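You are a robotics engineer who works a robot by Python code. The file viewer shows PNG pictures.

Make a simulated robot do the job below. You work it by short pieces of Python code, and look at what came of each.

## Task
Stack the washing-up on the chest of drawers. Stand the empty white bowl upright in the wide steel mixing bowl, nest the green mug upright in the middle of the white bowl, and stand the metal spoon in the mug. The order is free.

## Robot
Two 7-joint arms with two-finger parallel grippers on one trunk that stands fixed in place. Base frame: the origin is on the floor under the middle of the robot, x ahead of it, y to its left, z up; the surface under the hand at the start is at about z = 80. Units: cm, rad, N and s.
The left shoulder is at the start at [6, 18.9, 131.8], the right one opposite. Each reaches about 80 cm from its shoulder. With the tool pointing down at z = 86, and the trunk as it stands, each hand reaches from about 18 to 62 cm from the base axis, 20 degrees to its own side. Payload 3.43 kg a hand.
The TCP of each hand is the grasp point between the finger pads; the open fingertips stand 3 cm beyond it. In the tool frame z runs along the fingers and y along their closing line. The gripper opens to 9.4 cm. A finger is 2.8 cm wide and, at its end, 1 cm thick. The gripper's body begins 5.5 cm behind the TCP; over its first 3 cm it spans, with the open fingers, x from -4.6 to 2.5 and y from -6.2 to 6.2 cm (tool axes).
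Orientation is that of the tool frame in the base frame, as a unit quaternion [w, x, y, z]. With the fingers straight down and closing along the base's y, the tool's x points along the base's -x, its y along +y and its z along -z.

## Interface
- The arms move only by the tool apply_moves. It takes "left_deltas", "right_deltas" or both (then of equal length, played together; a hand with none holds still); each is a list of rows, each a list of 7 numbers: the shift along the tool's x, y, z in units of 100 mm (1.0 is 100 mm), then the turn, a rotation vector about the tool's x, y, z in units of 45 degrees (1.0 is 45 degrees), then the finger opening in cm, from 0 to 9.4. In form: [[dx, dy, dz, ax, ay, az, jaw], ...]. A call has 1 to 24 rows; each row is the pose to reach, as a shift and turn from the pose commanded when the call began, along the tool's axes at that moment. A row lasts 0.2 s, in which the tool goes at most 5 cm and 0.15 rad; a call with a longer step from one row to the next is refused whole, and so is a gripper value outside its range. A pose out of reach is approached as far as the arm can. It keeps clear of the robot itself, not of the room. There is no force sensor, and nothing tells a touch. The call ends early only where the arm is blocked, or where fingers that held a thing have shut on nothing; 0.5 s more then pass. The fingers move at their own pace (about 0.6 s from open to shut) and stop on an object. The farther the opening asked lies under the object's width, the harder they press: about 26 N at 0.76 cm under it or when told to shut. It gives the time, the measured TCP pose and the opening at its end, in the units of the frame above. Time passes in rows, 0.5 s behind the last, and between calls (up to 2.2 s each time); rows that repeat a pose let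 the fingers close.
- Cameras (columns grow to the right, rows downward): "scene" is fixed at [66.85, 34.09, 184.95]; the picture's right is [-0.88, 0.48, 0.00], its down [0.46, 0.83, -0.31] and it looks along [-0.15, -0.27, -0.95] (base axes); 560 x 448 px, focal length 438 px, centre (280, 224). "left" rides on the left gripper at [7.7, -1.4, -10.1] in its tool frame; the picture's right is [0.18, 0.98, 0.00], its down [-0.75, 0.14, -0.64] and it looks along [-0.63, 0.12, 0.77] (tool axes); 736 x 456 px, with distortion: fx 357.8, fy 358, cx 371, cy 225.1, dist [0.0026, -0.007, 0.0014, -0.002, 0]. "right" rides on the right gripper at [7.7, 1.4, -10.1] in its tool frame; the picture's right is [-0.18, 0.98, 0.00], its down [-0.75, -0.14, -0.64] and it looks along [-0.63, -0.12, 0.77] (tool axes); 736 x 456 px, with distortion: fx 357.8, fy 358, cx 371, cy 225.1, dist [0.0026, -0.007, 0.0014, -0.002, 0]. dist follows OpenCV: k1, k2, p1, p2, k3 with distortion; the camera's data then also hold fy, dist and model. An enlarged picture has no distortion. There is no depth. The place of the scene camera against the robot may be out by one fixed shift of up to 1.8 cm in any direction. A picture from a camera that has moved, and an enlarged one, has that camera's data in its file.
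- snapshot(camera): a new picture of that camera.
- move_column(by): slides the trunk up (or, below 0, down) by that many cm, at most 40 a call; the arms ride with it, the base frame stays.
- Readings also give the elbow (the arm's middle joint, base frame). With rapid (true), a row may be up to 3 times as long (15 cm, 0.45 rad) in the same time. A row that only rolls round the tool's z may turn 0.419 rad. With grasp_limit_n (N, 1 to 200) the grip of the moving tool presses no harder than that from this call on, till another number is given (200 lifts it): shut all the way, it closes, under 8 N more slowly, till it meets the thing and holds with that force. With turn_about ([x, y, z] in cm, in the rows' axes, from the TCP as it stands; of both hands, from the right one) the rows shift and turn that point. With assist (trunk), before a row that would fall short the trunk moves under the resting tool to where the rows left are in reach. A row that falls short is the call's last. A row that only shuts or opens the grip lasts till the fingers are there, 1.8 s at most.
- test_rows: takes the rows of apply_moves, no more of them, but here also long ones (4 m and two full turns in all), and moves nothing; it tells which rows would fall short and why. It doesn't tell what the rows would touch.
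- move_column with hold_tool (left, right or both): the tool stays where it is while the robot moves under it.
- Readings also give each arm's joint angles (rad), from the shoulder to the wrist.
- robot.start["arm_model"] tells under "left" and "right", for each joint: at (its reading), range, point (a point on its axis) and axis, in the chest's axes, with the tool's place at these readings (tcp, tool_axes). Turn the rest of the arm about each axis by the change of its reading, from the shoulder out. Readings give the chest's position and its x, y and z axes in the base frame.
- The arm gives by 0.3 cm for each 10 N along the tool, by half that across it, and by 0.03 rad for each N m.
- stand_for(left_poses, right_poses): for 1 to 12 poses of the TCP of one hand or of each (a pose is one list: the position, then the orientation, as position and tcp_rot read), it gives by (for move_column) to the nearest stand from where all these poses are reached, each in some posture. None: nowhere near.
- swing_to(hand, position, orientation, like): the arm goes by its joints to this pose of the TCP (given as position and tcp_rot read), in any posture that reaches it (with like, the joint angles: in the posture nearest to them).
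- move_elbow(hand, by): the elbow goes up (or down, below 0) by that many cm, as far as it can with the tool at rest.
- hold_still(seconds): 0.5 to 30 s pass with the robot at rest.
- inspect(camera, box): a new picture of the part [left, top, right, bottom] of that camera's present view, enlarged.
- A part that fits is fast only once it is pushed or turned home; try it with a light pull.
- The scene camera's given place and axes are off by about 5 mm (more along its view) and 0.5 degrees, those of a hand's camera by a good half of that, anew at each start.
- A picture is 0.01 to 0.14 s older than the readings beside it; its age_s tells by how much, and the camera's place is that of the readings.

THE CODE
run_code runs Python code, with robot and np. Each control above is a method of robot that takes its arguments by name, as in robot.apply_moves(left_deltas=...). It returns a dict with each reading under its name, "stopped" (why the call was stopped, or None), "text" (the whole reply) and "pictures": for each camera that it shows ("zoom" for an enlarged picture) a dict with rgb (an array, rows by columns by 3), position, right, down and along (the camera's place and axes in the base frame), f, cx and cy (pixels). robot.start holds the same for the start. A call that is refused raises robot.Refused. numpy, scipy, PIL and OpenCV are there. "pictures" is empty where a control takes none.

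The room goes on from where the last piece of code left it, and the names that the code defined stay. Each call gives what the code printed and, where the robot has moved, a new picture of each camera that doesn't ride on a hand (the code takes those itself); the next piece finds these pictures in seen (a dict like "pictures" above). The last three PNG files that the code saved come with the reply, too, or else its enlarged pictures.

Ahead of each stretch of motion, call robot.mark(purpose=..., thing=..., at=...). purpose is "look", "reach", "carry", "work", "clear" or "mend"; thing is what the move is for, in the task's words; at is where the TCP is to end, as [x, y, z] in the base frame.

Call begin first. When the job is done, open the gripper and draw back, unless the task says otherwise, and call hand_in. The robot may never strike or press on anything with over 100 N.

Request:
begin()

```text
The code runs in /workdir/runs/start0.
time: 0.0
left_position: [45.62, 34.13, 112.31]
left_tcp_rot: [-0.002, -0.001, 1.0, 0.0]
left_finger_gap: 9.39
left_joint angles: [0.367, 0.604, 0.258, 1.642, 0.0, 0.637, -0.367]
left_elbow: [27.75, 27.46, 152.58]
right_position: [43.49, -7.02, 118.79]
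right_tcp_rot: [-0.001, 0.0, 1.0, -0.001]
right_finger_gap: 9.4
right_joint angles: [-0.305, 0.422, 0.185, 1.803, 0.0, 0.73, 0.305]
right_elbow: [23.29, -13.34, 157.2]
trunk travel left (down, up): [-89.0, 10.0]
chest position: [0.28, 0.11, 131.66]
chest axes: [[1.0, 0.0, -0.0018], [0.0, 1.0, -0.0008], [0.0018, 0.0008, 1.0]]
at 0 s; pictures: scene
```

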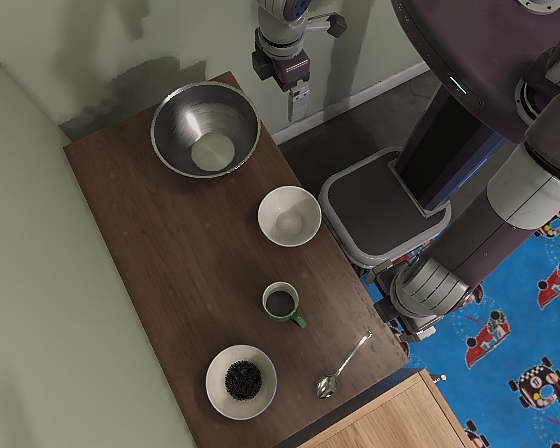

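```python
import json
print(robot.start.keys())
print({k:v for k,v in robot.start['pictures']['scene'].items() if k!='rgb'})
print(robot.start['arm_model'])
from PIL import Image
def sv(p,n): Image.fromarray(p['rgb']).save(n)
P={}
for nm,box in [('steel',[140,70,276,190]),('white',[245,175,335,255]),('mug',[245,270,325,340])]:
    r=robot.inspect(camera='scene',box=box)
    P[nm]=r['pictures']['zoom']; sv(P[nm],nm+'.png')
    print(r['text']); print({k:v for k,v in P[nm].items() if k!='rgb'},P[nm]['rgb'].shape)
```

```text
dict_keys(['stopped', 'text', 'time', 'left_position', 'left_tcp_rot', 'left_finger_gap', 'left_joint angles', 'left_elbow', 'right_position', 'right_tcp_rot', 'right_finger_gap', 'right_joint angles', 'right_elbow', 'trunk travel left (down, up)', 'chest position', 'chest axes', 'pictures', 'arm_model'])
{'position': array([ 66.85,  34.09, 184.95]), 'right': array([-0.8764,  0.4816,  0.    ]), 'down': array([ 0.4576,  0.8328, -0.3117]), 'along': array([-0.1501, -0.2732, -0.9502]), 'f': 438.4, 'cx': 280.0, 'cy': 224.0, 'age_s': 0.088}
{'left': {'at': [0.36617, 0.60406, 0.25779, 1.64235, 0.00052, 0.6367, -0.36652], 'range': [[-2.25147, 2.25147], [-0.31416, 2.70526], [-0.45379, 1.65806], [0.03491, 2.56563], [-2.86234, 2.86234], [-2.00713, 0.95993], [-3.00197, 3.00197]], 'point': [[5.78, 18.79, -9.93], [5.76, 18.78, 0.07], [14.16, 22.0, 13.15], [27.5, 27.11, 20.88], [34.92, 29.96, 16.01], [45.17, 33.89, 1.25], [45.19, 33.89, -5.75]], 'axis': [[-0.0018, -0.0008, 1.0], [-0.358, 0.9337, 0.0001], [-0.358, 0.9337, 0.0001], [-0.358, 0.9337, 0.0001], [-0.5571, -0.2137, 0.8025], [-0.3584, 0.9336, -0.0002], [-0.0026, -0.0008, 1.0]], 'slides': [False, False, False, False, False, False, False], 'tcp': [45.22, 33.9, -19.25], 'tool_axes': [[-1.0, 0.0001, -0.0026], [0.0001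, 1.0, 0.0008], [0.0026, 0.0008, -1.0]]}, 'right': {'at': [-0.30491, 0.42202, 0.18588, 1.80258, -0.00052, 0.73025, 0.30526], 'range': [[-2.25147, 2.25147], [-0.31416, 2.70526], [-0.45379, 1.65806], [0.03491, 2.56563], [-2.86234, 2.86234], [-2.00713, 0.95993], [-3.00197, 3.00197]], 'point': [[5.78, -18.98, -9.96], [5.76, -18.99, 0.04], [11.94, -17.05, 14.53], [23.28, -13.48, 25.61], [31.26, -10.97, 21.49], [43.0, -7.27, 7.83], [43.02, -7.27, 0.83]], 'axis': [[0.0018, 0.0008, -1.0], [-0.3001, 0.9539, 0.0002], [-0.3001, 0.9539, 0.0002], [-0.3001, 0.9539, 0.0002], [0.6382, 0.201, -0.7431], [-0.3006, 0.9538, -0.0002], [0.0027, 0.0006, -1.0]], 'slides': [False, False, False, False, False, False, False], 'tcp': [43.06, -7.26, -12.67], 'tool_axes': [[-1.0, 0.0, -0.0027], [0.0, 1.0, 0.0006], [0.0027, 0.0006, -1.0]]}}
3.73 times; it has an f, cx and cy of its own
{'position': array([ 66.85,  34.09, 184.95]), 'right': array([-0.8764,  0.4816,  0.    ]), 'down': array([ 0.4576,  0.8328, -0.3117]), 'along': array([-0.1501, -0.2732, -0.9502]), 'f': 1636.9, 'cx': 548.8, 'cy': 574.9, 'age_s': 0.088} (448, 560, 3)
5.60 times; it has an f, cx and cy of its own
{'position': array([ 66.85,  34.09, 184.95]), 'right': array([-0.8764,  0.4816,  0.    ]), 'down': array([ 0.4576,  0.8328, -0.3117]), 'along': array([-0.1501, -0.2732, -0.9502]), 'f': 2455.3, 'cx': 224.0, 'cy': 274.4, 'age_s': 0.088} (448, 560, 3)
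6.40 times; it has an f, cx and cy of its own
{'position': array([ 66.85,  34.09, 184.95]), 'right': array([-0.8764,  0.4816,  0.    ]), 'down': array([ 0.4576,  0.8328, -0.3117]), 'along': array([-0.1501, -0.2732, -0.9502]), 'f': 2806.1, 'cx': 248.0, 'cy': -294.4, 'age_s': 0.088} (448, 560, 3)
at 0 s; pictures: steel.png, white.png, mug.png
```

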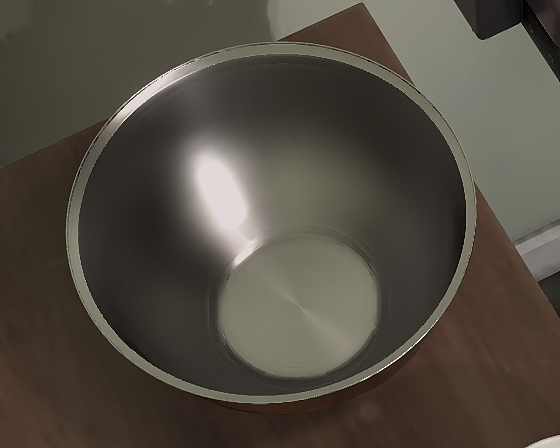

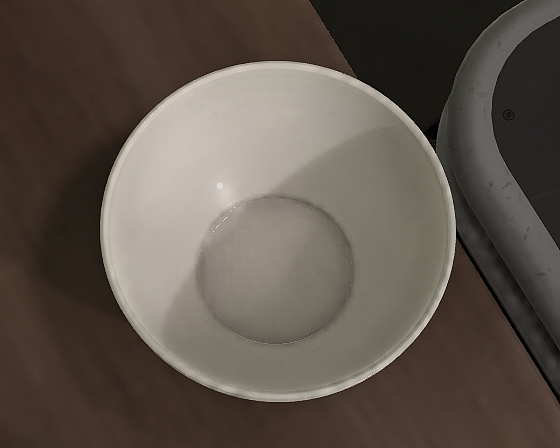

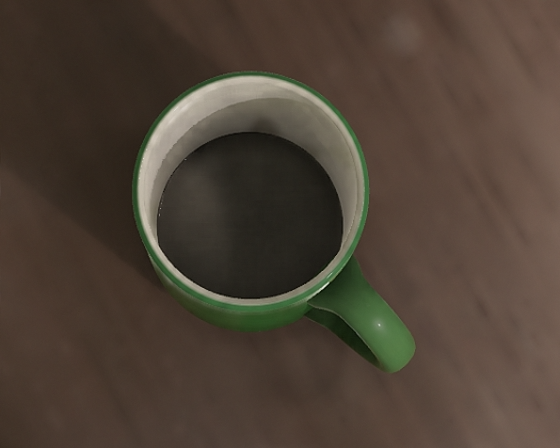

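```python
r=robot.inspect(camera='scene',box=[295,322,395,407]);P['spoon']=r['pictures']['zoom']; sv(P['spoon'],'spoon.png')
for c in ['left','right']:
    r=robot.snapshot(camera=c);P[c+'0']=r['pictures'][c]; sv(P[c+'0'],c+'0.png')
    print({k:v for k,v in P[c+'0'].items() if k!='rgb'})
P['scene0']=robot.start['pictures']['scene']
```

```text
{'position': array([ 38.01,  32.66, 122.37]), 'right': array([-0.1837,  0.9829,  0.0012]), 'down': array([0.7545, 0.1403, 0.6411]), 'along': array([ 0.63  ,  0.1187, -0.7674]), 'f': 357.8, 'cx': 371.0, 'cy': 225.1, 'fy': 358.0, 'dist': array([ 0.0026, -0.007 ,  0.0014, -0.002 ,  0.    ]), 'model': 'radial', 'age_s': 0.098}
{'position': array([ 35.7 ,  -5.51, 129.08]), 'right': array([ 0.183 ,  0.9831, -0.    ]), 'down': array([ 0.7549, -0.1404,  0.6405]), 'along': array([ 0.6297, -0.1172, -0.7679]), 'f': 357.8, 'cx': 371.0, 'cy': 225.1, 'fy': 358.0, 'dist': array([ 0.0026, -0.007 ,  0.0014, -0.002 ,  0.    ]), 'model': 'radial', 'age_s': 0.1}
at 0 s; pictures: spoon.png, left0.png, right0.png
```

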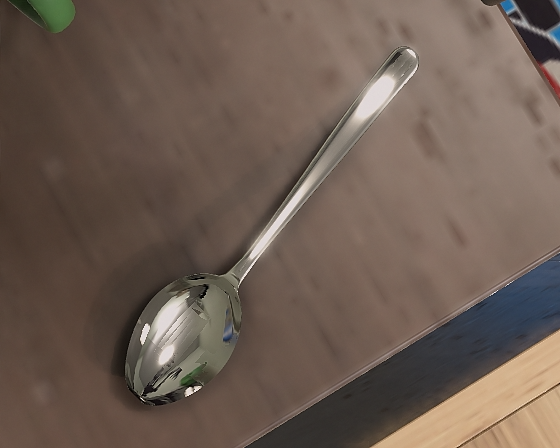

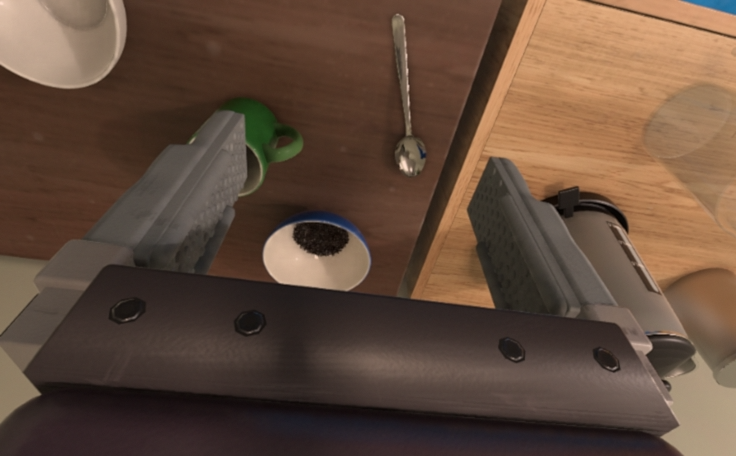

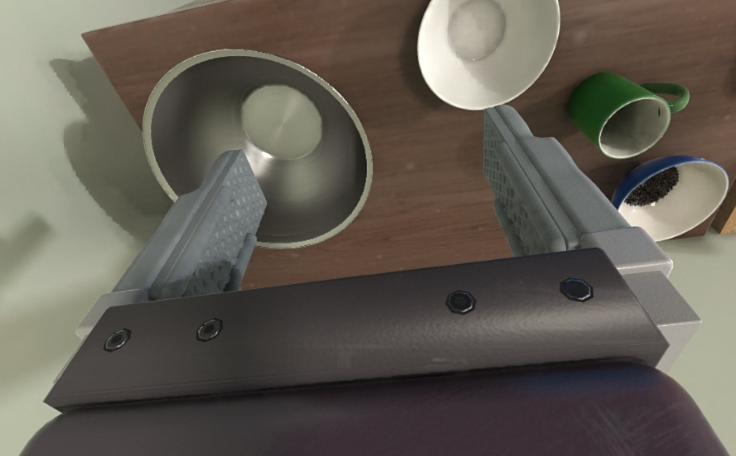

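```python
for nm,c,box in [('r_steel','right',[130,35,390,260]),('r_white','right',[400,0,580,125]),('r_mug','right',[555,55,705,170])]:
    r=robot.inspect(camera=c,box=box)
    P[nm]=r['pictures']['zoom']; sv(P[nm],nm+'.png')
    print(r['text']); print({k:v for k,v in P[nm].items() if k!='rgb'},P[nm]['rgb'].shape)
```

```text
2.02 times; it has an f, cx and cy of its own
{'position': array([ 35.7 ,  -5.51, 129.08]), 'right': array([ 0.183 ,  0.9831, -0.    ]), 'down': array([ 0.7549, -0.1404,  0.6405]), 'along': array([ 0.6297, -0.1172, -0.7679]), 'f': 721.7, 'cx': 591.2, 'cy': 384.1, 'age_s': 0.1} (454, 736, 3)
3.59 times; it has an f, cx and cy of its own
{'position': array([ 35.7 ,  -5.51, 129.08]), 'right': array([ 0.183 ,  0.9831, -0.    ]), 'down': array([ 0.7549, -0.1404,  0.6405]), 'along': array([ 0.6297, -0.1172, -0.7679]), 'f': 1284.7, 'cx': -62.8, 'cy': 813.8, 'age_s': 0.1} (454, 736, 3)
3.88 times; it has an f, cx and cy of its own
{'position': array([ 35.7 ,  -5.51, 129.08]), 'right': array([ 0.183 ,  0.9831, -0.    ]), 'down': array([ 0.7549, -0.1404,  0.6405]), 'along': array([ 0.6297, -0.1172, -0.7679]), 'f': 1387.9, 'cx': -646.9, 'cy': 668.9, 'age_s': 0.1} (454, 736, 3)
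at 0 s; pictures: r_steel.png, r_white.png, r_mug.png
```

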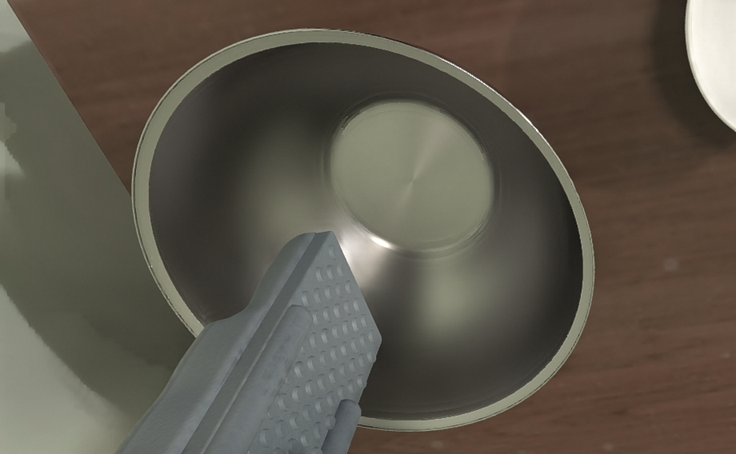

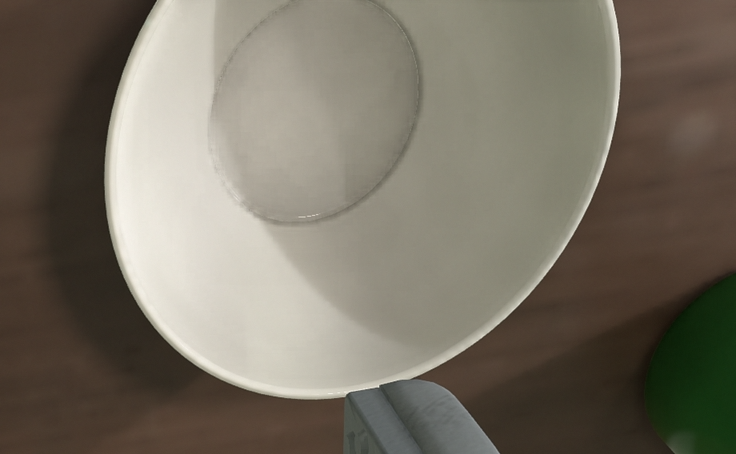

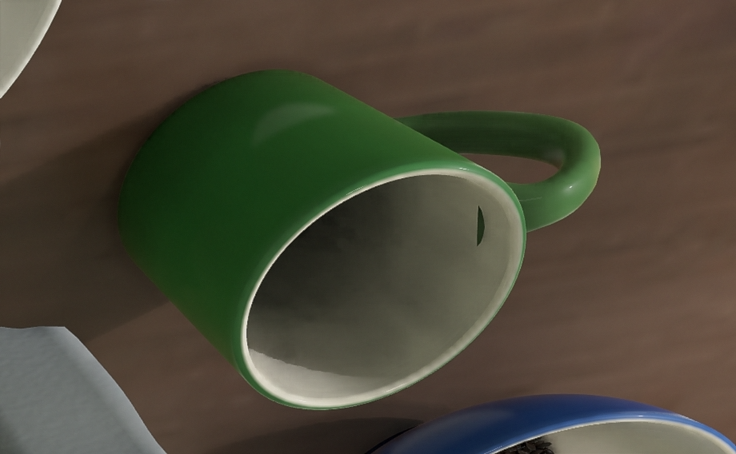

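```python
for nm,c,box in [('l_spoon','left',[340,0,480,190]),('l_white','left',[0,0,150,100]),('l_mug','left',[180,85,320,205])]:
    r=robot.inspect(camera=c,box=box)
    P[nm]=r['pictures']['zoom']; sv(P[nm],nm+'.png')
    print(r['text']); print({k:v for k,v in P[nm].items() if k!='rgb'},P[nm]['rgb'].shape)
```

```text
2.38 times; it has an f, cx and cy of its own
{'position': array([ 38.01,  32.66, 122.37]), 'right': array([-0.1837,  0.9829,  0.0012]), 'down': array([0.7545, 0.1403, 0.6411]), 'along': array([ 0.63  ,  0.1187, -0.7674]), 'f': 851.8, 'cx': 274.1, 'cy': 537.8, 'age_s': 0.098} (454, 736, 3)
4.42 times; it has an f, cx and cy of its own
{'position': array([ 38.01,  32.66, 122.37]), 'right': array([-0.1837,  0.9829,  0.0012]), 'down': array([0.7545, 0.1403, 0.6411]), 'along': array([ 0.63  ,  0.1187, -0.7674]), 'f': 1583.2, 'cx': 1680.1, 'cy': 1008.1, 'age_s': 0.098} (454, 736, 3)
3.78 times; it has an f, cx and cy of its own
{'position': array([ 38.01,  32.66, 122.37]), 'right': array([-0.1837,  0.9829,  0.0012]), 'down': array([0.7545, 0.1403, 0.6411]), 'along': array([ 0.63  ,  0.1187, -0.7674]), 'f': 1353.6, 'cx': 824.5, 'cy': 530.2, 'age_s': 0.098} (454, 736, 3)
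at 0 s; pictures: l_spoon.png, l_white.png, l_mug.png
```

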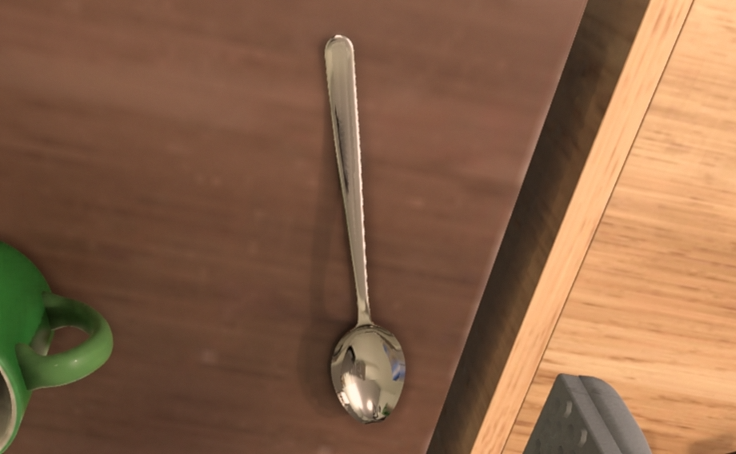

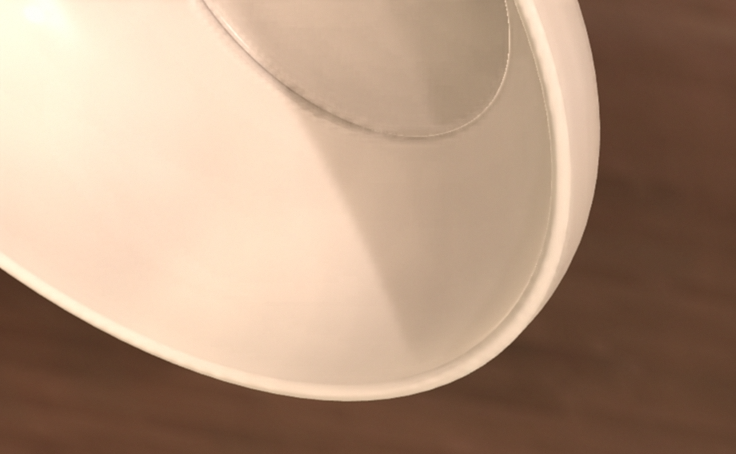

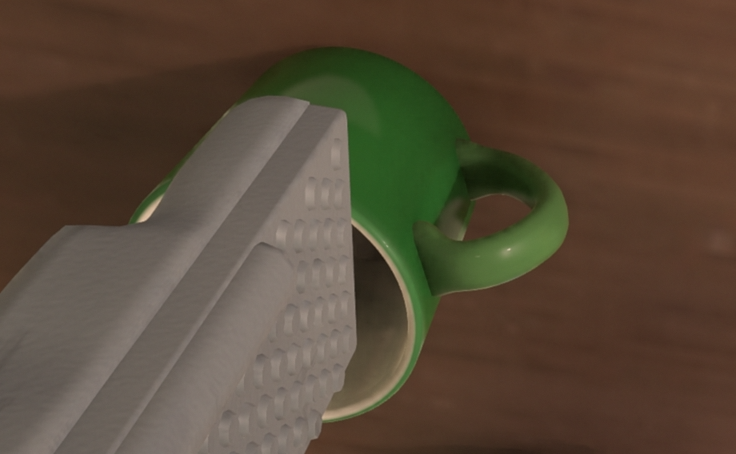

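```python
from scipy.optimize import least_squares
from scipy.spatial.transform import Rotation as Rot
import cv2
def ray(p,u,v):
    if 'dist' in p and p['dist'] is not None:
        K=np.array([[p['f'],0,p['cx']],[0,p.get('fy',p['f']),p['cy']],[0,0,1]])
        x,y=cv2.undistortPoints(np.array([[[u,v]]],float),K,np.array(p['dist'])).ravel()
    else: x,y=(u-p['cx'])/p['f'],(v-p['cy'])/p['f']
    d=p['along']+x*p['right']+y*p['down']; return d/np.linalg.norm(d)
def onz(p,u,v,z,sh=0):
    d=ray(p,u,v); o=p['position']+sh; return o+d*(z-o[2])/d[2]
def proj(p,X,sh=0):
    X=np.atleast_2d(X)-p['position']-sh
    z=X@p['along']; return np.c_[p['cx']+p['f']*(X@p['right'])/z,p['cy']+p['f']*(X@p['down'])/z]
def tri(obs):
    A=np.zeros((3,3));b=np.zeros(3);L=[]
    for p,u,v,sh in obs:
        d=ray(p,u,v);o=p['position']+sh;M=np.eye(3)-np.outer(d,d);A+=M;b+=M@o;L.append((M,o))
    X=np.linalg.solve(A,b);return X,[np.linalg.norm(M@(X-o)) for M,o in L]
E={
'steel_rim':{'steel':[(66,230),(85,150),(150,82),(285,41),(360,56),(420,92),(477,205),(455,290),(400,361),(280,406),(180,390),(100,328)],
   'r_steel':[(132,200),(150,115),(220,49),(310,28),(400,42),(500,94),(565,172),(595,265),(570,355),(500,412),(410,432),(165,298)]},
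'white_rim':{'white':[(100,225),(130,135),(200,78),(275,61),(355,79),(430,145),(456,230),(435,310),(370,377),(280,402),(190,379),(122,312)],
   'r_white':[(105,180),(120,75),(155,3),(125,280),(200,365),(310,399),(480,338),(570,237),(620,65),(612,3)],
   'l_white':[(0,269),(130,345),(250,389),(350,401),(440,386),(500,347)]},
'mug_rim':{'mug':[(133,195),(160,118),(250,71),(330,105),(370,190),(345,265),(250,311),(165,275)],
   'r_mug':[(241,340),(262,392),(320,410),(400,392),(480,333),(527,235),(500,177),(440,161),(350,182),(275,245)],
   'l_mug':[(330,421),(380,404),(415,362),(421,315),(400,255),(353,212),(131,222),(165,180)]},
'white_bot':{'white':[(198,268),(230,208),(276,195),(330,218),(354,270),(335,318),(276,345),(220,322)],
   'r_white':[(209,140),(235,55),(290,3),(395,14),(422,90),(390,172),(300,222),(235,201)],
   'l_white':[(205,3),(290,90),(420,138),(490,110),(510,30)]},
'steel_bot':{'steel':[(219,305),(245,255),(300,234),(355,255),(378,305),(355,357),(300,378),(243,355)],
   'r_steel':[(331,160),(350,118),(400,99),(460,122),(493,185),(475,232),(425,251),(360,222)]},
}
scn=['steel','white','mug','spoon','scene0']
pts={'sp_end':[('spoon',411,46),('l_spoon',338,35)],'sp_neck':[('spoon',233,279),('l_spoon',364,322)],'sp_tip':[('spoon',142,401),('l_spoon',371,423)],
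 'steel_c':[('steel',297,303),('r_steel',413,179)],'corner':[('steel',362,2),('right0',82,34)]}
names=list(E)
x0=[]
for n,z in zip(names,[91,87,89,81,80.5]):
    k=list(E[n])[0];X=np.array([onz(P[k],u,v,z) for u,v in E[n][k]]);c=X.mean(0);x0+=[c[0],c[1],z,np.linalg.norm(X-c,axis=1).mean()]
def cam(k,x):
    i=0 if k in scn else (1 if k[0]=='l' else 2)
    t=x[20+6*i:23+6*i];r=Rot.from_rotvec(x[23+6*i:26+6*i])
    p=dict(P[k]);p['position']=p['position']+t
    for a in['right','down','along']:p[a]=r.apply(p[a])
    return p
def res(x):
    R=[]
    for i,n in enumerate(names):
        cx,cy,z,r=x[4*i:4*i+4]
        for k,L in E[n].items():
            p=cam(k,x)
            for u,v in L:
                X=onz(p,u,v,z);R.append((np.hypot(X[0]-cx,X[1]-cy)-r)/0.08)
    for n,L in pts.items():
        X,e=tri([(cam(k,x),u,v,0) for k,u,v in L]);R+=list(np.array(e)/0.08)
    R+=list(x[20:23]/1.0)+list(x[23:26]/0.007)+list(x[26:29]/0.25)+list(x[29:32]/0.005)+list(x[32:35]/0.25)+list(x[35:38]/0.005)
    return np.array(R)
s=least_squares(res,np.r_[x0,np.zeros(18)],x_scale=np.r_[np.ones(20),np.tile([1,1,1,.01,.01,.01],3)],loss='soft_l1')
np.set_printoptions(precision=3,suppress=True,linewidth=150)
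for i,n in enumerate(names):print(n,s.x[4*i:4*i+4])
print(s.x[20:].reshape(3,6),np.std(res(s.x)))
for n,L in pts.items():print(n,tri([(cam(k,s.x),u,v,0) for k,u,v in L]))
for u,v in [(64,147),(230,71),(409,361),(272,447),(197,447),(422,371),(241,381)]: print(u,v,onz(cam('scene0',s.x),u,v,80))
```

```text
steel_rim [ 55.079 -22.173  92.621  12.993]
white_rim [47.566  4.937 86.915  7.504]
mug_rim [59.323 21.42  89.637  3.989]
white_bot [47.55   4.986 81.198  3.459]
steel_bot [ 55.032 -22.088  80.487   5.636]
[[-0.406 -1.547 -0.294  0.01   0.002 -0.011]
 [-0.175  0.023 -0.025  0.003  0.003 -0.   ]
 [ 0.224  0.029  0.044 -0.004 -0.     0.001]] 0.8081848174911975
sp_end (array([44.022, 36.782, 80.119]), [np.float64(0.07434439032335541), np.float64(0.07434439032335738)])
sp_neck (array([56.128, 41.012, 81.519]), [np.float64(0.00019808282062621404), np.float64(0.00019808282061979177)])
sp_tip (array([61.981, 43.093, 81.448]), [np.float64(0.15556955410002787), np.float64(0.15556955410002854)])
steel_c (array([ 55.046, -22.246,  80.36 ]), [np.float64(0.1339673671443447), np.float64(0.13396736714435387)])
corner (array([ 39.409, -42.718,  80.003]), [np.float64(0.014157291774234472), np.float64(0.014157291774256061)])
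64 147 [ 88.749 -42.86   80.   ]
230 71 [ 39.471 -42.57   80.   ]
409 361 [39.89  46.767 80.   ]
272 447 [75.735 46.859 80.   ]
197 447 [89.791 38.907 80.   ]
422 371 [38.551 50.009 80.   ]
241 381 [75.28  31.725 80.   ]
at 0 s; pictures: none, as the robot has not moved
```

```python
SX=s.x.copy()
for nm,c,box in [('s_grip','scene',[240,0,360,130]),('s_counter','scene',[380,330,500,448]),('l_counter','left',[440,0,736,200])]:
    r=robot.inspect(camera=c,box=box)
    P[nm]=r['pictures']['zoom']; sv(P[nm],nm+'.png')
scn+=['s_grip','s_counter']
# tool-frame camera
tc={'position':np.array([7.7,-1.4,-10.1]),'right':np.array([0.1837,0.9829,0]),'down':np.array([-0.7545,0.1403,-0.6411]),'along':np.array([-0.63,0.1187,0.7674]),'f':357.8,'fy':358,'cx':371,'cy':225.1,'dist':P['left0']['dist']}
for u,v in [(108,265),(620,323),(675,430),(25,372),(40,393),(665,398),(127,310),(607,358)]:print((u,v),onz(tc,u,v,-5.5))
def ony(p,u,v,y):
    d=ray(p,u,v);o=p['position'];return o+d*(y-o[1])/d[1]
for u,v in [(491,157),(468,207),(478,243),(497,307),(565,308)]:print((u,v),ony(tc,u,v,4.7))
for u,v in [(244,114),(247,178),(238,200),(207,275),(135,266)]:print((u,v),ony(tc,u,v,-4.7))
for z in [85,86,87]:print('handle',onz(cam('mug',SX),405,362,z))
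```

```text
(108, 265) [ 2.102 -5.265 -5.5  ]
(620, 323) [ 2.2    5.158 -5.5  ]
(675, 430) [-2.751 10.623 -5.5  ]
(25, 372) [-2.462 -8.437 -5.5  ]
(40, 393) [-3.636 -8.513 -5.5  ]
(665, 398) [-0.79   8.674 -5.5  ]
(127, 310) [ 0.739 -5.249 -5.5  ]
(607, 358) [ 0.848  5.742 -5.5  ]
(491, 157) [1.573 4.7   2.748]
(468, 207) [-1.033  4.7    2.792]
(478, 243) [-1.196  4.7    0.579]
(497, 307) [-1.347  4.7   -2.487]
(565, 308) [ 1.43   4.7   -4.592]
(244, 114) [ 2.129 -4.7    1.581]
(247, 178) [-0.481 -4.7    1.626]
(238, 200) [-0.627 -4.7    0.386]
(207, 275) [-0.991 -4.7   -2.896]
(135, 266) [ 2.301 -4.7   -5.614]
handle [57.245 28.623 85.   ]
handle [57.338 28.663 86.   ]
handle [57.43  28.702 87.   ]
at 0 s; pictures: s_grip.png, s_counter.png, l_counter.png
```

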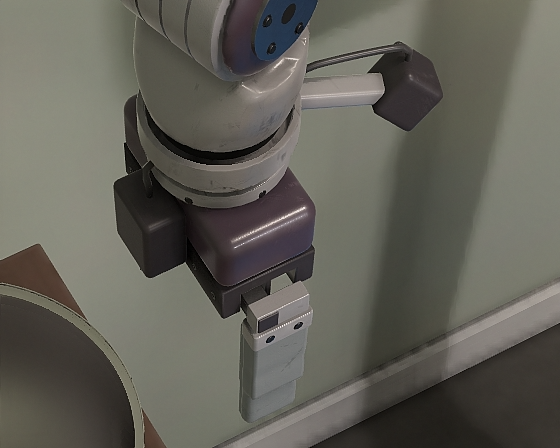

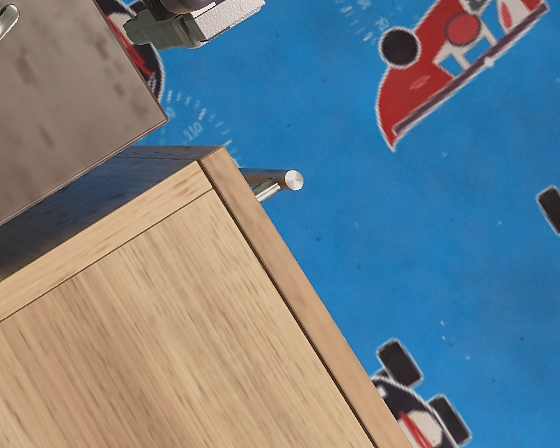

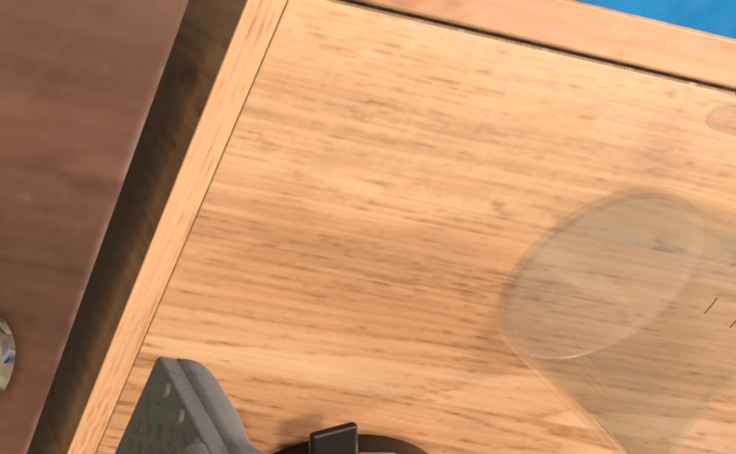

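```python
for z in [76,80,84,88,92]:
    print(z,onz(cam('l_counter',SX),247,0,z),onz(cam('l_counter',SX),70,454,z),onz(cam('s_counter',SX),200,160,z),onz(cam('s_counter',SX),0,283,z))
# bowl silhouette: each ray gives r(z) upper bound
wc=np.array([47.56,4.95]);p=cam('l_white',SX)
zs=np.arange(87,80.9,-0.5);print(zs)
for u,v in [(578,0),(593,60),(600,130),(595,195),(575,260),(540,315)]:
    print(np.array([np.linalg.norm(onz(p,u,v,z)[:2]-wc) for z in zs]))
print('inner edge',[np.linalg.norm(onz(p,u,v,86.8)[:2]-wc) for u,v in [(515,0),(553,170),(520,295),(350,383),(130,333)]])
# handle plane
mc=np.array([59.32,21.42]);hd=np.array([57.34,28.66])-mc;hd/=np.linalg.norm(hd);print('handle az',np.degrees(np.arctan2(hd[1],hd[0])))
n=np.array([-hd[1],hd[0],0])
def onplane(p,u,v,X0,n):
    d=ray(p,u,v);o=p['position'];return o+d*((X0-o)@n)/(d@n)
for k,L in [('l_mug',[(468,165),(500,170),(535,190),(553,222),(530,252),(490,265),(440,268)]),('r_mug',[(430,130),(500,132),(560,140),(582,165),(560,195),(525,207)])]:
    for u,v in L:
        X=onplane(cam(k,SX),u,v,np.r_[mc,85],n);print(k,(X[:2]-mc)@hd,X[2])
for z in [80.6,81,82,83,84]:
    X=np.array([onz(cam('mug',SX),u,v,z) for u,v in [(157,225),(185,160),(250,131),(315,160),(343,225)]]);print(z,np.linalg.norm(X[:,:2]-mc,axis=1))
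```

```text
76 [40.21  51.198 76.   ] [68.259 51.513 76.   ] [38.26  50.525 76.   ] [52.907 50.372 76.   ]
80 [40.005 49.6   80.   ] [65.633 49.888 80.   ] [39.297 49.863 80.   ] [53.406 49.715 80.   ]
84 [39.8   48.002 84.   ] [63.007 48.262 84.   ] [40.335 49.201 84.   ] [53.904 49.059 84.   ]
88 [39.595 46.404 88.   ] [60.382 46.637 88.   ] [41.372 48.539 88.   ] [54.402 48.403 88.   ]
92 [39.39  44.806 92.   ] [57.756 45.012 92.   ] [42.41  47.877 92.   ] [54.901 47.746 92.   ]
[87.  86.5 86.  85.5 85.  84.5 84.  83.5 83.  82.5 82.  81.5 81. ]
[8.356 8.063 7.772 7.48  7.19  6.9   6.612 6.324 6.037 5.752 5.468 5.186 4.906]
[8.269 7.986 7.706 7.427 7.15  6.876 6.604 6.336 6.071 5.81  5.553 5.301 5.055]
[8.125 7.864 7.606 7.354 7.106 6.863 6.627 6.397 6.175 5.962 5.758 5.564 5.381]
[7.962 7.733 7.511 7.298 7.093 6.898 6.713 6.54  6.378 6.23  6.096 5.977 5.874]
[7.773 7.595 7.43  7.277 7.138 7.014 6.904 6.811 6.734 6.674 6.632 6.608 6.602]
[7.604 7.495 7.403 7.329 7.273 7.234 7.215 7.215 7.233 7.27  7.326 7.399 7.49 ]
inner edge [np.float64(7.04299891423776), np.float64(7.089209215575885), np.float64(7.09765788345735), np.float64(7.173789774071111), np.float64(7.332053620559378)]
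handle az 105.29528867510173
l_mug 3.8013760368237515 81.45067028503797
l_mug 4.947959062532385 82.02836855640513
l_mug 6.341929436817888 83.69406888885081
l_mug 7.24456942683154 85.95924427863469
l_mug 6.850891636610907 87.72690623322691
l_mug 5.809681063680307 88.32000510077623
l_mug 4.3702906134023545 88.26938891711653
r_mug 5.330286816981454 82.23013929995199
r_mug 6.464997609428 83.87195602064813
r_mug 7.189710270826618 85.51625388934266
r_mug 6.801727205341946 87.18538093118322
r_mug 5.617554417662941 88.23207936131199
r_mug 4.730906743061121 88.18144211421159
80.6 [3.418 3.394 3.472 3.399 3.419]
81 [3.407 3.348 3.408 3.348 3.403]
82 [3.386 3.233 3.248 3.223 3.367]
83 [3.369 3.122 3.088 3.1   3.336]
84 [3.357 3.014 2.928 2.98  3.31 ]
at 0 s; pictures: none, as the robot has not moved
```

```python
print('wall',[onz(cam('scene0',SX),u,v,0) for u,v in [(277,146),(350,108),(428,70)]])
R0=Rot.from_matrix(np.array([[-1,0,0],[0,1,0],[0,0,-1.]]))
def ori(yaw=0,pitch=0,side=0):
    # pitch>0: fingers point forward along heading ; side>0: wrist leans to heading's left
    return Rot.from_euler('z',yaw,degrees=True)*Rot.from_euler('y',-pitch,degrees=True)*Rot.from_euler('x',-side,degrees=True)*R0
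def q(R): x=R.as_quat();return [float(x[3]),float(x[0]),float(x[1]),float(x[2])]
def fromq(w): return Rot.from_quat([w[1],w[2],w[3],w[0]])
print(ori(0,30).as_matrix(),ori(0,0,12).as_matrix())
def pose(p,R): return [float(a) for a in p]+q(R)
Lp=[pose([59.3,21.4,88],ori(-40,30)),pose([55,-23,90],ori(-40,30)),pose([55,-23,104],ori(-40,30)),pose([48,38.2,83],ori(19,30)),pose([55,-22,97],ori(110,-55)),pose([55,-22,110],ori(110,-55))]
Rp=[pose([47.6,12.5,88],ori(0,0,12)),pose([55,-15.6,88.5],ori(0,0,7)),pose([55,-15.6,104],ori(0,0,7))]
print(robot.stand_for(left_poses=Lp,right_poses=Rp)['text'])
AM=robot.start['arm_model']
def fk(h,qq,chest=np.array([0.28,0.11,131.66]),full=False):
    m=AM[h];Rm=np.eye(3);t=np.zeros(3);J=[]
    for i in range(7):
        a=np.array(m['axis'][i]);pt=np.array(m['point'][i]);J.append(Rm@pt+t+chest)
        Ri=Rot.from_rotvec(a/np.linalg.norm(a)*(qq[i]-m['at'][i])).as_matrix()
        t=t+Rm@(pt-Ri@pt);Rm=Rm@Ri
    p=Rm@np.array(m['tcp'])+t+chest;Rt=Rot.from_matrix(Rm@np.array(m['tool_axes']).T)
    return (p,Rt,np.array(J)) if full else (p,Rt)
def ik(h,p,R,q0,dz=0):
    m=AM[h];rg=np.array(m['range']);ch=np.array([0.28,0.11,131.66+dz])
    def f(x):
        pp,RR=fk(h,x,ch);return np.r_[pp-p,30*(RR*R.inv()).as_rotvec(),0.05*(x-q0)]
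    s=least_squares(f,np.clip(q0,rg[:,0]+.021,rg[:,1]-.021),bounds=(rg[:,0]+.02,rg[:,1]-.02));return s.x,np.linalg.norm(s.fun[:6])
for dz in [0,-10,-15,-20,-25]:
    print('dz',dz)
    for h,LL in [('left',Lp),('right',Rp)]:
        for a in LL: print(h,np.array(a[:3]),*ik(h,np.array(a[:3]),fromq(a[3:]),np.array(AM[h]['at']),dz))
```

```text
wall [array([ 18.786, -52.376,   0.   ]), array([-22.029, -52.966,   0.   ]), array([-67.686, -52.374,   0.   ])]
[[-0.866  0.     0.5  ]
 [ 0.     1.     0.   ]
 [-0.5    0.    -0.866]] [[-1.     0.     0.   ]
 [ 0.     0.978 -0.208]
 [-0.    -0.208 -0.978]]
by: None
dz 0
left [59.3 21.4 88. ] [ 0.197  1.292  0.768  0.459  0.995  0.484 -1.762] 0.0006667302983655012
left [ 55. -23.  90.] [-0.71   1.899 -0.151  0.436 -0.011  0.436  0.021] 0.0024744789445703594
left [ 55. -23. 104.] [-0.71   1.266  0.08   0.934 -0.013  0.34   0.023] 0.0002814852903061457
left [48.  38.2 83. ] [ 0.46   1.38   0.452  1.219 -0.153 -0.431  0.028] 0.00020900401241224644
left [ 55. -22.  97.] [-0.527  1.478  0.159  0.885  1.899  0.588  0.738] 0.0002976181282679372
left [ 55. -22. 110.] [-0.527  1.074  0.211  1.172  1.802  0.57   0.853] 0.00022781087184385699
right [47.6 12.5 88. ] [-0.708  1.808 -0.214  0.728 -0.194  0.94   0.83 ] 1.1580662608875423
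right [ 55.  -15.6  88.5] [-0.117  1.479  0.098  0.991 -0.217  0.601  0.298] 0.0002978927720423875
right [ 55.  -15.6 104. ] [-0.117  1.025  0.14   1.294 -0.188  0.708  0.262] 0.00014611910307334606
dz -10
left [59.3 21.4 88. ] [ 0.198  0.897  0.857  0.749  0.972  0.493 -1.737] 0.0006507003092496674
left [ 55. -23.  90.] [-0.71   1.382  0.063  0.86  -0.014  0.314  0.025] 0.0003314910212286394
left [ 55. -23. 104.] [-0.709  1.053  0.063  1.027 -0.009  0.476  0.019] 0.0002279456142120407
left [48.  38.2 83. ] [ 0.46   1.014  0.524  1.49  -0.161 -0.409  0.037] 0.00020542580001669551
left [ 55. -22.  97.] [-0.527  1.15   0.218  1.119  1.847  0.578  0.8  ] 0.00024511105964506266
left [ 55. -22. 110.] [-0.526  0.885  0.127  1.294  1.563  0.554  1.135] 0.00019549819437006787
right [47.6 12.5 88. ] [-0.708  1.494 -0.214  1.053 -0.195  0.94   0.832] 0.6398124000369935
right [ 55.  -15.6  88.5] [-0.117  1.161  0.147  1.217 -0.204  0.643  0.282] 0.0001707764324035257
right [ 55.  -15.6 104. ] [-0.118  0.834  0.088  1.357 -0.158  0.885  0.219] 0.00014265650668647827
dz -15
left [59.3 21.4 88. ] [ 0.198  0.766  0.795  0.918  0.936  0.507 -1.695] 0.0006098645599457501
left [ 55. -23.  90.] [-0.71   1.24   0.081  0.949 -0.012  0.349  0.023] 0.00027243005998336126
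left [ 55. -23. 104.] [-0.709  0.984  0.032  1.028 -0.007  0.575  0.017] 0.00023060450560345703
left [48.  38.2 83. ] [ 0.46   0.859  0.512  1.611 -0.18  -0.364  0.057] 0.00021949532945966612
left [ 55. -22.  97.] [-0.527  1.029  0.2    1.203  1.765  0.565  0.897] 0.0002153424866301925
left [ 55. -22. 110.] [-0.526  0.82   0.069  1.314  1.399  0.563  1.328] 0.0002534406837963328
right [47.6 12.5 88. ] [-0.708  1.348 -0.214  1.186 -0.194  0.94   0.829] 1.096467183571184
right [ 55.  -15.6  88.5] [-0.117  1.036  0.141  1.288 -0.189  0.701  0.264] 0.00014760476174096256
right [ 55.  -15.6 104. ] [-0.117  0.878 -0.214  1.539 -0.15   0.94   0.204] 0.715056179641806
dz -20
left [59.3 21.4 88. ] [ 0.198  0.678  0.676  1.086  0.883  0.53  -1.635] 0.0005487785576004552
left [ 55. -23.  90.] [-0.71   1.126  0.077  1.005 -0.01   0.411  0.02 ] 0.00024026756286280672
left [ 55. -23. 104.] [-0.709  0.94  -0.01   0.993 -0.006  0.696  0.015] 0.0002611602858341948
left [48.  38.2 83. ] [ 0.46   0.727  0.463  1.727 -0.218 -0.3    0.097] 0.00026317049704190277
left [ 55. -22.  97.] [-0.526  0.933  0.159  1.267  1.649  0.555  1.034] 0.00019125198110763183
left [ 55. -22. 110.] [-0.526  0.77   0.015  1.299  1.221  0.594  1.541] 0.00034820264629383115
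right [47.6 12.5 88. ] [-0.707  1.21  -0.214  1.301 -0.193  0.94   0.824] 1.9537932677209662
right [ 55.  -15.6  88.5] [-0.117  0.93   0.122  1.335 -0.174  0.779  0.243] 0.00013858226807279473
right [ 55.  -15.6 104. ] [-0.114  0.761 -0.214  1.602 -0.147  0.94   0.193] 2.722100874485112
dz -25
left [59.3 21.4 88. ] [ 0.198  0.625  0.524  1.234  0.813  0.568 -1.552] 0.0004666353199094177
left [ 55. -23.  90.] [-0.709  1.037  0.057  1.03  -0.009  0.494  0.018] 0.00022674695397832356
left [ 55. -23. 104.] [-0.709  0.927 -0.062  0.914 -0.005  0.84   0.014] 0.0003432755627771753
left [48.  38.2 83. ] [ 0.46   0.632  0.354  1.849 -0.296 -0.221  0.178] 0.00041395374121543495
left [ 55. -22.  97.] [-0.526  0.857  0.104  1.306  1.5    0.555  1.209] 0.00021138012586865773
left [ 55. -22. 110.] [-0.526  0.736 -0.033  1.243  1.047  0.653  1.754] 0.00044039339637251665
right [47.6 12.5 88. ] [-0.705  1.08  -0.214  1.397 -0.191  0.94   0.816] 3.1692057793154813
right [ 55.  -15.6  88.5] [-0.118  0.841  0.092  1.356 -0.159  0.875  0.221] 0.00014169876484851937
right [ 55.  -15.6 104. ] [-0.111  0.655 -0.214  1.647 -0.144  0.94   0.181] 4.965330000494861
at 0 s; pictures: scene
```

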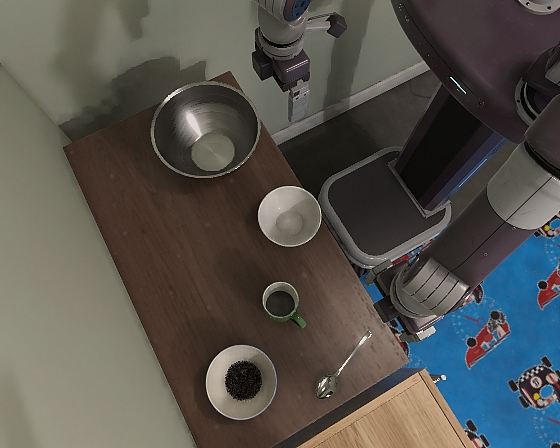

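```python
sc=np.array([55.06,-22.16])
yawB=-40; uB=np.array([np.cos(np.radians(yawB-90)),np.sin(np.radians(yawB-90))])
Rp=[pose(np.r_[wc+7.5*uB,87.8],ori(yawB,0,-13)),pose(np.r_[wc+7.5*uB,105],ori(yawB,0,-13)),pose(np.r_[sc+6.5*uB,88.5],ori(yawB,0,-7)),pose(np.r_[sc+6.5*uB,105],ori(yawB,0,-13))]
print(robot.stand_for(right_poses=Rp)['text'])
print(robot.stand_for(left_poses=Lp)['text'])
for a in Lp: print(a[:3],robot.stand_for(left_poses=[a])['text'])
for a in Rp: print(np.array(a[:3]),*ik('right',np.array(a[:3]),fromq(a[3:]),np.array(AM['right']['at']),0))
```

```text
by: -10.0
by: None
[59.3, 21.4, 88.0] by: -20.0
[55.0, -23.0, 90.0] by: None
[55.0, -23.0, 104.0] by: None
[48.0, 38.2, 83.0] by: 0.0
[55.0, -22.0, 97.0] by: -40.0
[55.0, -22.0, 110.0] by: -30.0
[42.739 -0.795 87.8  ] [-0.407  1.338  0.07   1.676 -0.615 -0.176  1.724] 0.0013735786919831015
[ 42.739  -0.795 105.   ] [-0.407  0.561  0.546  1.684  0.603  0.179  0.521] 0.0002971844357899818
[ 50.882 -27.139  88.5  ] [0.232 1.296 0.269 1.199 0.328 0.341 0.159] 0.00019223644948241817
[ 50.882 -27.139 105.   ] [0.275 0.794 0.32  1.51  0.469 0.468 0.009] 0.0002037168916900113
at 0 s; pictures: scene
```

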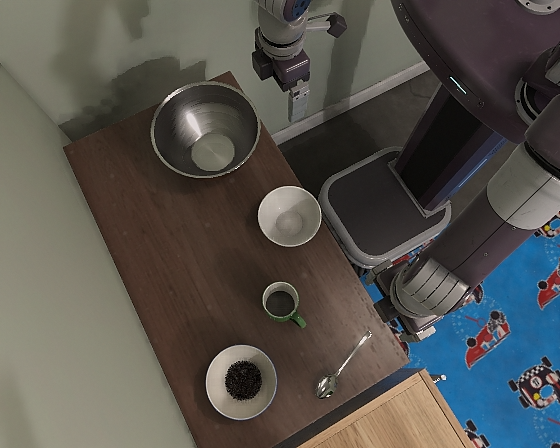

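```python
ST=dict(robot.start)
def cur(h): return np.array(ST[h+'_position'],float),fromq(ST[h+'_tcp_rot'])
def rows_for(h,W,base=None):
    p0,Rb=base or cur(h);out=[]
    for p,R,j in W:
        out.append([float(a) for a in np.r_[Rb.inv().apply(np.array(p)-p0)/10,(Rb.inv()*R).as_rotvec()/(np.pi/4),j]])
    return out
def test(h,W):
    try: return robot.test_rows(**{h+'_deltas':rows_for(h,W)})['text']
    except robot.Refused as e: return 'REFUSED '+str(e)
for a in Lp: print(a[:3],test('left',[(a[:3],fromq(a[3:]),9.4)]))
for a in Rp: print(a[:3],test('right',[(a[:3],fromq(a[3:]),9.4)]))
```

```text
[59.3, 21.4, 88.0] every row is in reach
[55.0, -23.0, 90.0] left hand would fall short: row 1 (row 1: the arm would meet the other arm; short by 24.8 cm and 0.349 rad; no clear posture reaches the last pose from here; with assist the robot looks for a place from which the rows are in reach)
[55.0, -23.0, 104.0] left hand would fall short: row 1 (row 1: the arm would meet the other arm; short by 23.9 cm and 0.367 rad; no clear posture reaches the last pose from here; it does with the tool turned by [0.0, -0.489, 0.192] rad about the base axes; with assist the robot looks for a place from which the rows are in reach)
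[48.0, 38.2, 83.0] every row is in reach
[55.0, -22.0, 97.0] left hand would fall short: row 1 (row 1: the arm would meet the other arm; short by 8.3 cm and 0.279 rad; the last pose is in reach with the trunk moved by -40.0 cm; with assist the robot looks for a place from which the rows are in reach)
[55.0, -22.0, 110.0] left hand would fall short: row 1 (row 1: the arm would meet the other arm; short by 7.0 cm and 0.244 rad; the last pose is in reach with the trunk moved by -25.0 cm; with assist the robot looks for a place from which the rows are in reach)
[42.73909292735096, -0.7953333233923345, 87.8] every row is in reach
[42.73909292735096, -0.7953333233923345, 105.0] every row is in reach
[50.881880537037496, -27.139288880273355, 88.5] every row is in reach
[50.881880537037496, -27.139288880273355, 105.0] every row is in reach
at 0 s; pictures: scene
```

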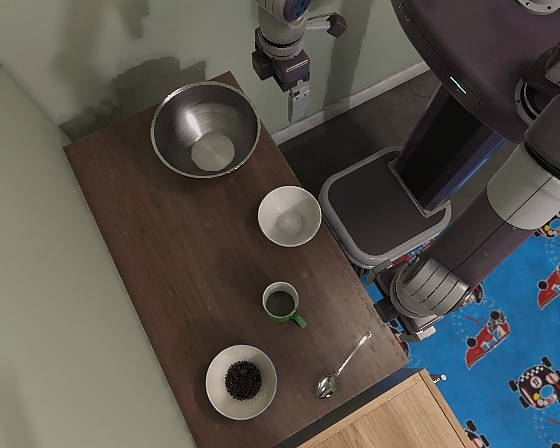

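```python
def test2(WL,WR):
    try: return robot.test_rows(left_deltas=rows_for('left',WL),right_deltas=rows_for('right',WR))['text']
    except robot.Refused as e: return 'REFUSED '+str(e)
park=([31,-34,105],ori(-35,0,0),3)
qq,e=ik('right',np.array(park[0]),park[1],np.array(AM['right']['at']));print(qq,e,fk('right',qq,full=True)[2])
pl,Rl=cur('left')
WL=[(pl,Rl,9.4),([57,23,98],ori(-40,30),9.4),([59.3,21.4,88],ori(-40,30),9.4),([59.3,21.4,104],ori(-40,30),9.4),([55,-22,104],ori(-40,30),9.4),([55,-22,90],ori(-40,30),9.4),([52,-19,104],ori(-40,30),9.4),([48,38.2,100],ori(19,30),3),([48,38.2,83],ori(19,30),3),([48,38.2,100],ori(19,30),3),([50,10,110],ori(70,-10),3),([55,-22,110],ori(110,-55),3),([55,-22,97],ori(110,-55),3)]
for n in [6,9,13]: print(n,test2(WL[:n],[park]*n))
```

```text
[ 0.545  0.474  0.502  2.04  -0.013  0.127  0.078] 0.00025540493476392423 [[  6.06  -18.87  121.7  ]
 [  6.039 -18.878 131.7  ]
 [ 12.207 -22.646 145.831]
 [ 25.099 -30.47  151.888]
 [ 28.979 -32.81  143.738]
 [ 30.999 -33.996 125.5  ]
 [ 30.996 -33.999 118.5  ]]
6 every row is in reach
9 every row is in reach
13 every row is in reach
at 0 s; pictures: scene
```

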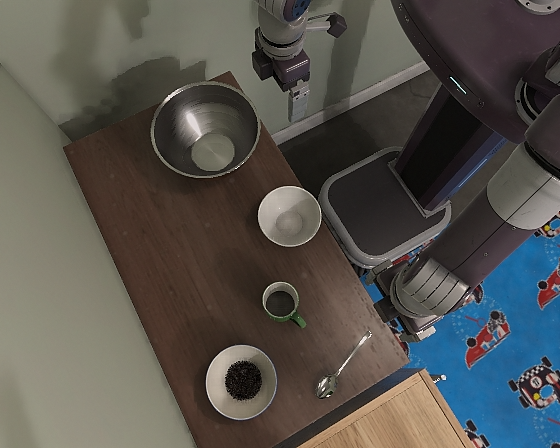

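```python
from scipy.interpolate import PchipInterpolator
def path(h,W,vmax=3.5,wmax=0.11,n=None,start=None):
    # W: list of (pos,Rot,jaw); smooth curve from the present pose, eased at both ends
    p0,Rb=start[:2] if start else cur(h); j0=start[2] if start else JAW[h]
    K=np.array([np.r_[p0,0,0,0,j0]]+[np.r_[p,(Rb.inv()*R).as_rotvec(),j] for p,R,j in W])
    d=np.diff(K,axis=0);c=np.maximum(np.maximum(np.linalg.norm(d[:,:3],axis=1)/vmax,np.linalg.norm(d[:,3:6],axis=1)/wmax),1e-3)
    t=np.r_[0,np.cumsum(c)];f=PchipInterpolator(t,K,axis=0)
    tt=np.linspace(0,t[-1],600);D=f(tt);d=np.diff(D,axis=0)
    c=np.maximum(np.linalg.norm(d[:,:3],axis=1)/vmax,np.linalg.norm(d[:,3:6],axis=1)/wmax)+1e-9;S=np.r_[0,np.cumsum(c)]
    n=n or max(3,int(np.ceil(S[-1]+2)))
    k=np.arange(n);w=np.minimum(1,np.minimum(k+1,n-k)/3.);u=np.cumsum(w)/w.sum()*S[-1]
    return [(x[:3],Rb*Rot.from_rotvec(x[3:6]),float(np.clip(x[6],0,9.4))) for x in f(np.interp(u,S,tt))]
JAW={'left':9.4,'right':9.4}
def upd(r):
    for k,v in r.items():
        if k not in('pictures',):ST[k]=v
def go(h,Wd,**kw):
    r=robot.apply_moves(**{h+'_deltas':rows_for(h,Wd)},**kw);upd(r);JAW[h]=Wd[-1][2]
    p,R=cur(h);print(len(Wd),'rows; stopped:',r['stopped'],'t',r['time'],'pos',p,'err',p-Wd[-1][0],'rot err deg',np.degrees((R*Wd[-1][1].inv()).as_rotvec()),'gap',r[h+'_finger_gap'],'q',r[h+'_joint angles'],'chest',r.get('chest position'))
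    return r
def snap(c,nm):
    r=robot.snapshot(camera=c);P[nm]=r['pictures'][c];sv(P[nm],nm+'.png')
    if c=='scene':scn.append(nm)
    return P[nm]
def zoom(c,box,nm):
    r=robot.inspect(camera=c,box=[int(b) for b in box]);P[nm]=r['pictures']['zoom'];sv(P[nm],nm+'.png')
    if c=='scene':scn.append(nm)
    return P[nm]
RB=ori(yawB,0,-13);zB=RB.apply([0,0,1])
rimB=np.r_[wc+7.35*uB,86.9];gB=rimB-0.9*zB
pre=gB-7*zB
Wd=path('right',[(gB-13*zB,ori(yawB*0.85,0,-11),4.6),(pre,RB,4.0)])
print(gB,pre,test('right',Wd))
robot.mark(purpose='reach',thing='empty white bowl',at=[float(a) for a in gB])
r=go('right',Wd);print(r['pictures'].keys())
snap('right','r1');
```

```text
[42.705 -0.836 87.777] [41.693 -2.042 94.598] every row is in reach
10 rows; stopped: None t 2.5 pos [41.8  -2.   94.74] err [0.107 0.042 0.142] rot err deg [ 0.052 -0.051 -0.006] gap 3.99 q [-0.387, 0.623, 1.021, 1.236, 1.068, 0.117, 0.03] chest [0.3, 0.12, 131.66]
dict_keys([])
at 2 s; pictures: scene, r1.png
```

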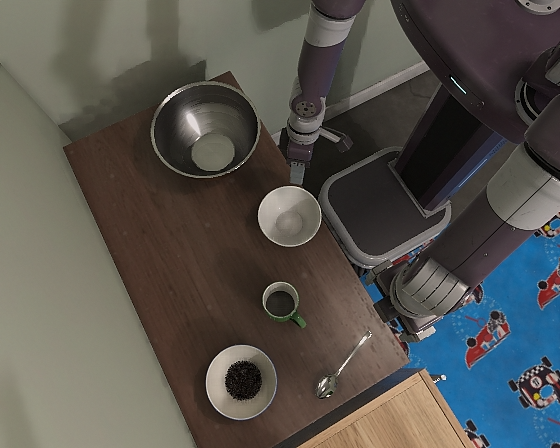

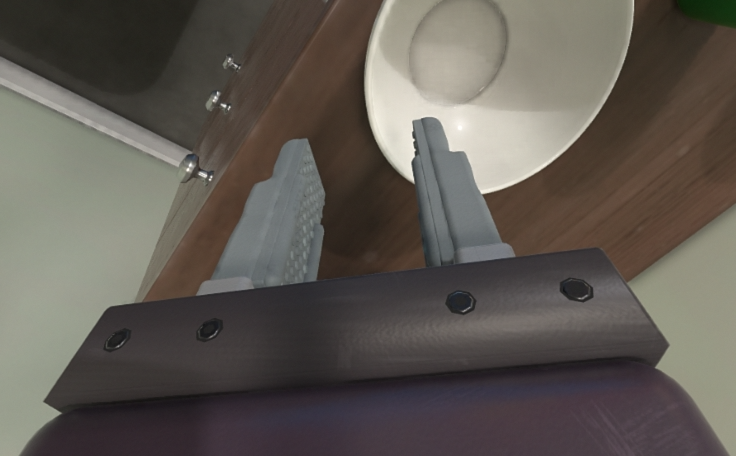

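```python
def circ(c,z,r,n=90): a=np.linspace(0,2*np.pi,n,endpoint=False);return np.c_[c[0]+r*np.cos(a),c[1]+r*np.sin(a),np.full(n,z)]
def overlay(p,Xs,nm):
    im=p['rgb'].copy()
    for X,col in zip(Xs,[(255,0,0),(0,0,255),(255,255,0),(0,255,255),(255,0,255)]):
        for u,v in proj(p,X):
            if abs(u)<3000 and abs(v)<3000: cv2.circle(im,(int(round(u)),int(round(v))),1,col,-1)
    Image.fromarray(im).save(nm+'.png')
p=zoom('right',[270,0,650,235],'r1z')
overlay(p,[circ(wc,86.9,7.5),circ(wc,81.2,3.46)],'r1z')
p=zoom('scene',[250,110,360,220],'s1z')
pp,RR=cur('right')
fing=np.array([[x,y,z] for x in(-1.4,1.4) for y in(-2,2,3,-3) for z in (3,)]+[[x,y,-5.5] for x in(-2.15,2.15) for y in(-5.2,5.2)])
overlay(cam('s1z',SX),[pp+RR.apply(fing),circ(wc,86.9,7.5)],'s1z')
```

```text
at 2 s; pictures: r1z.png, s1z.png
```

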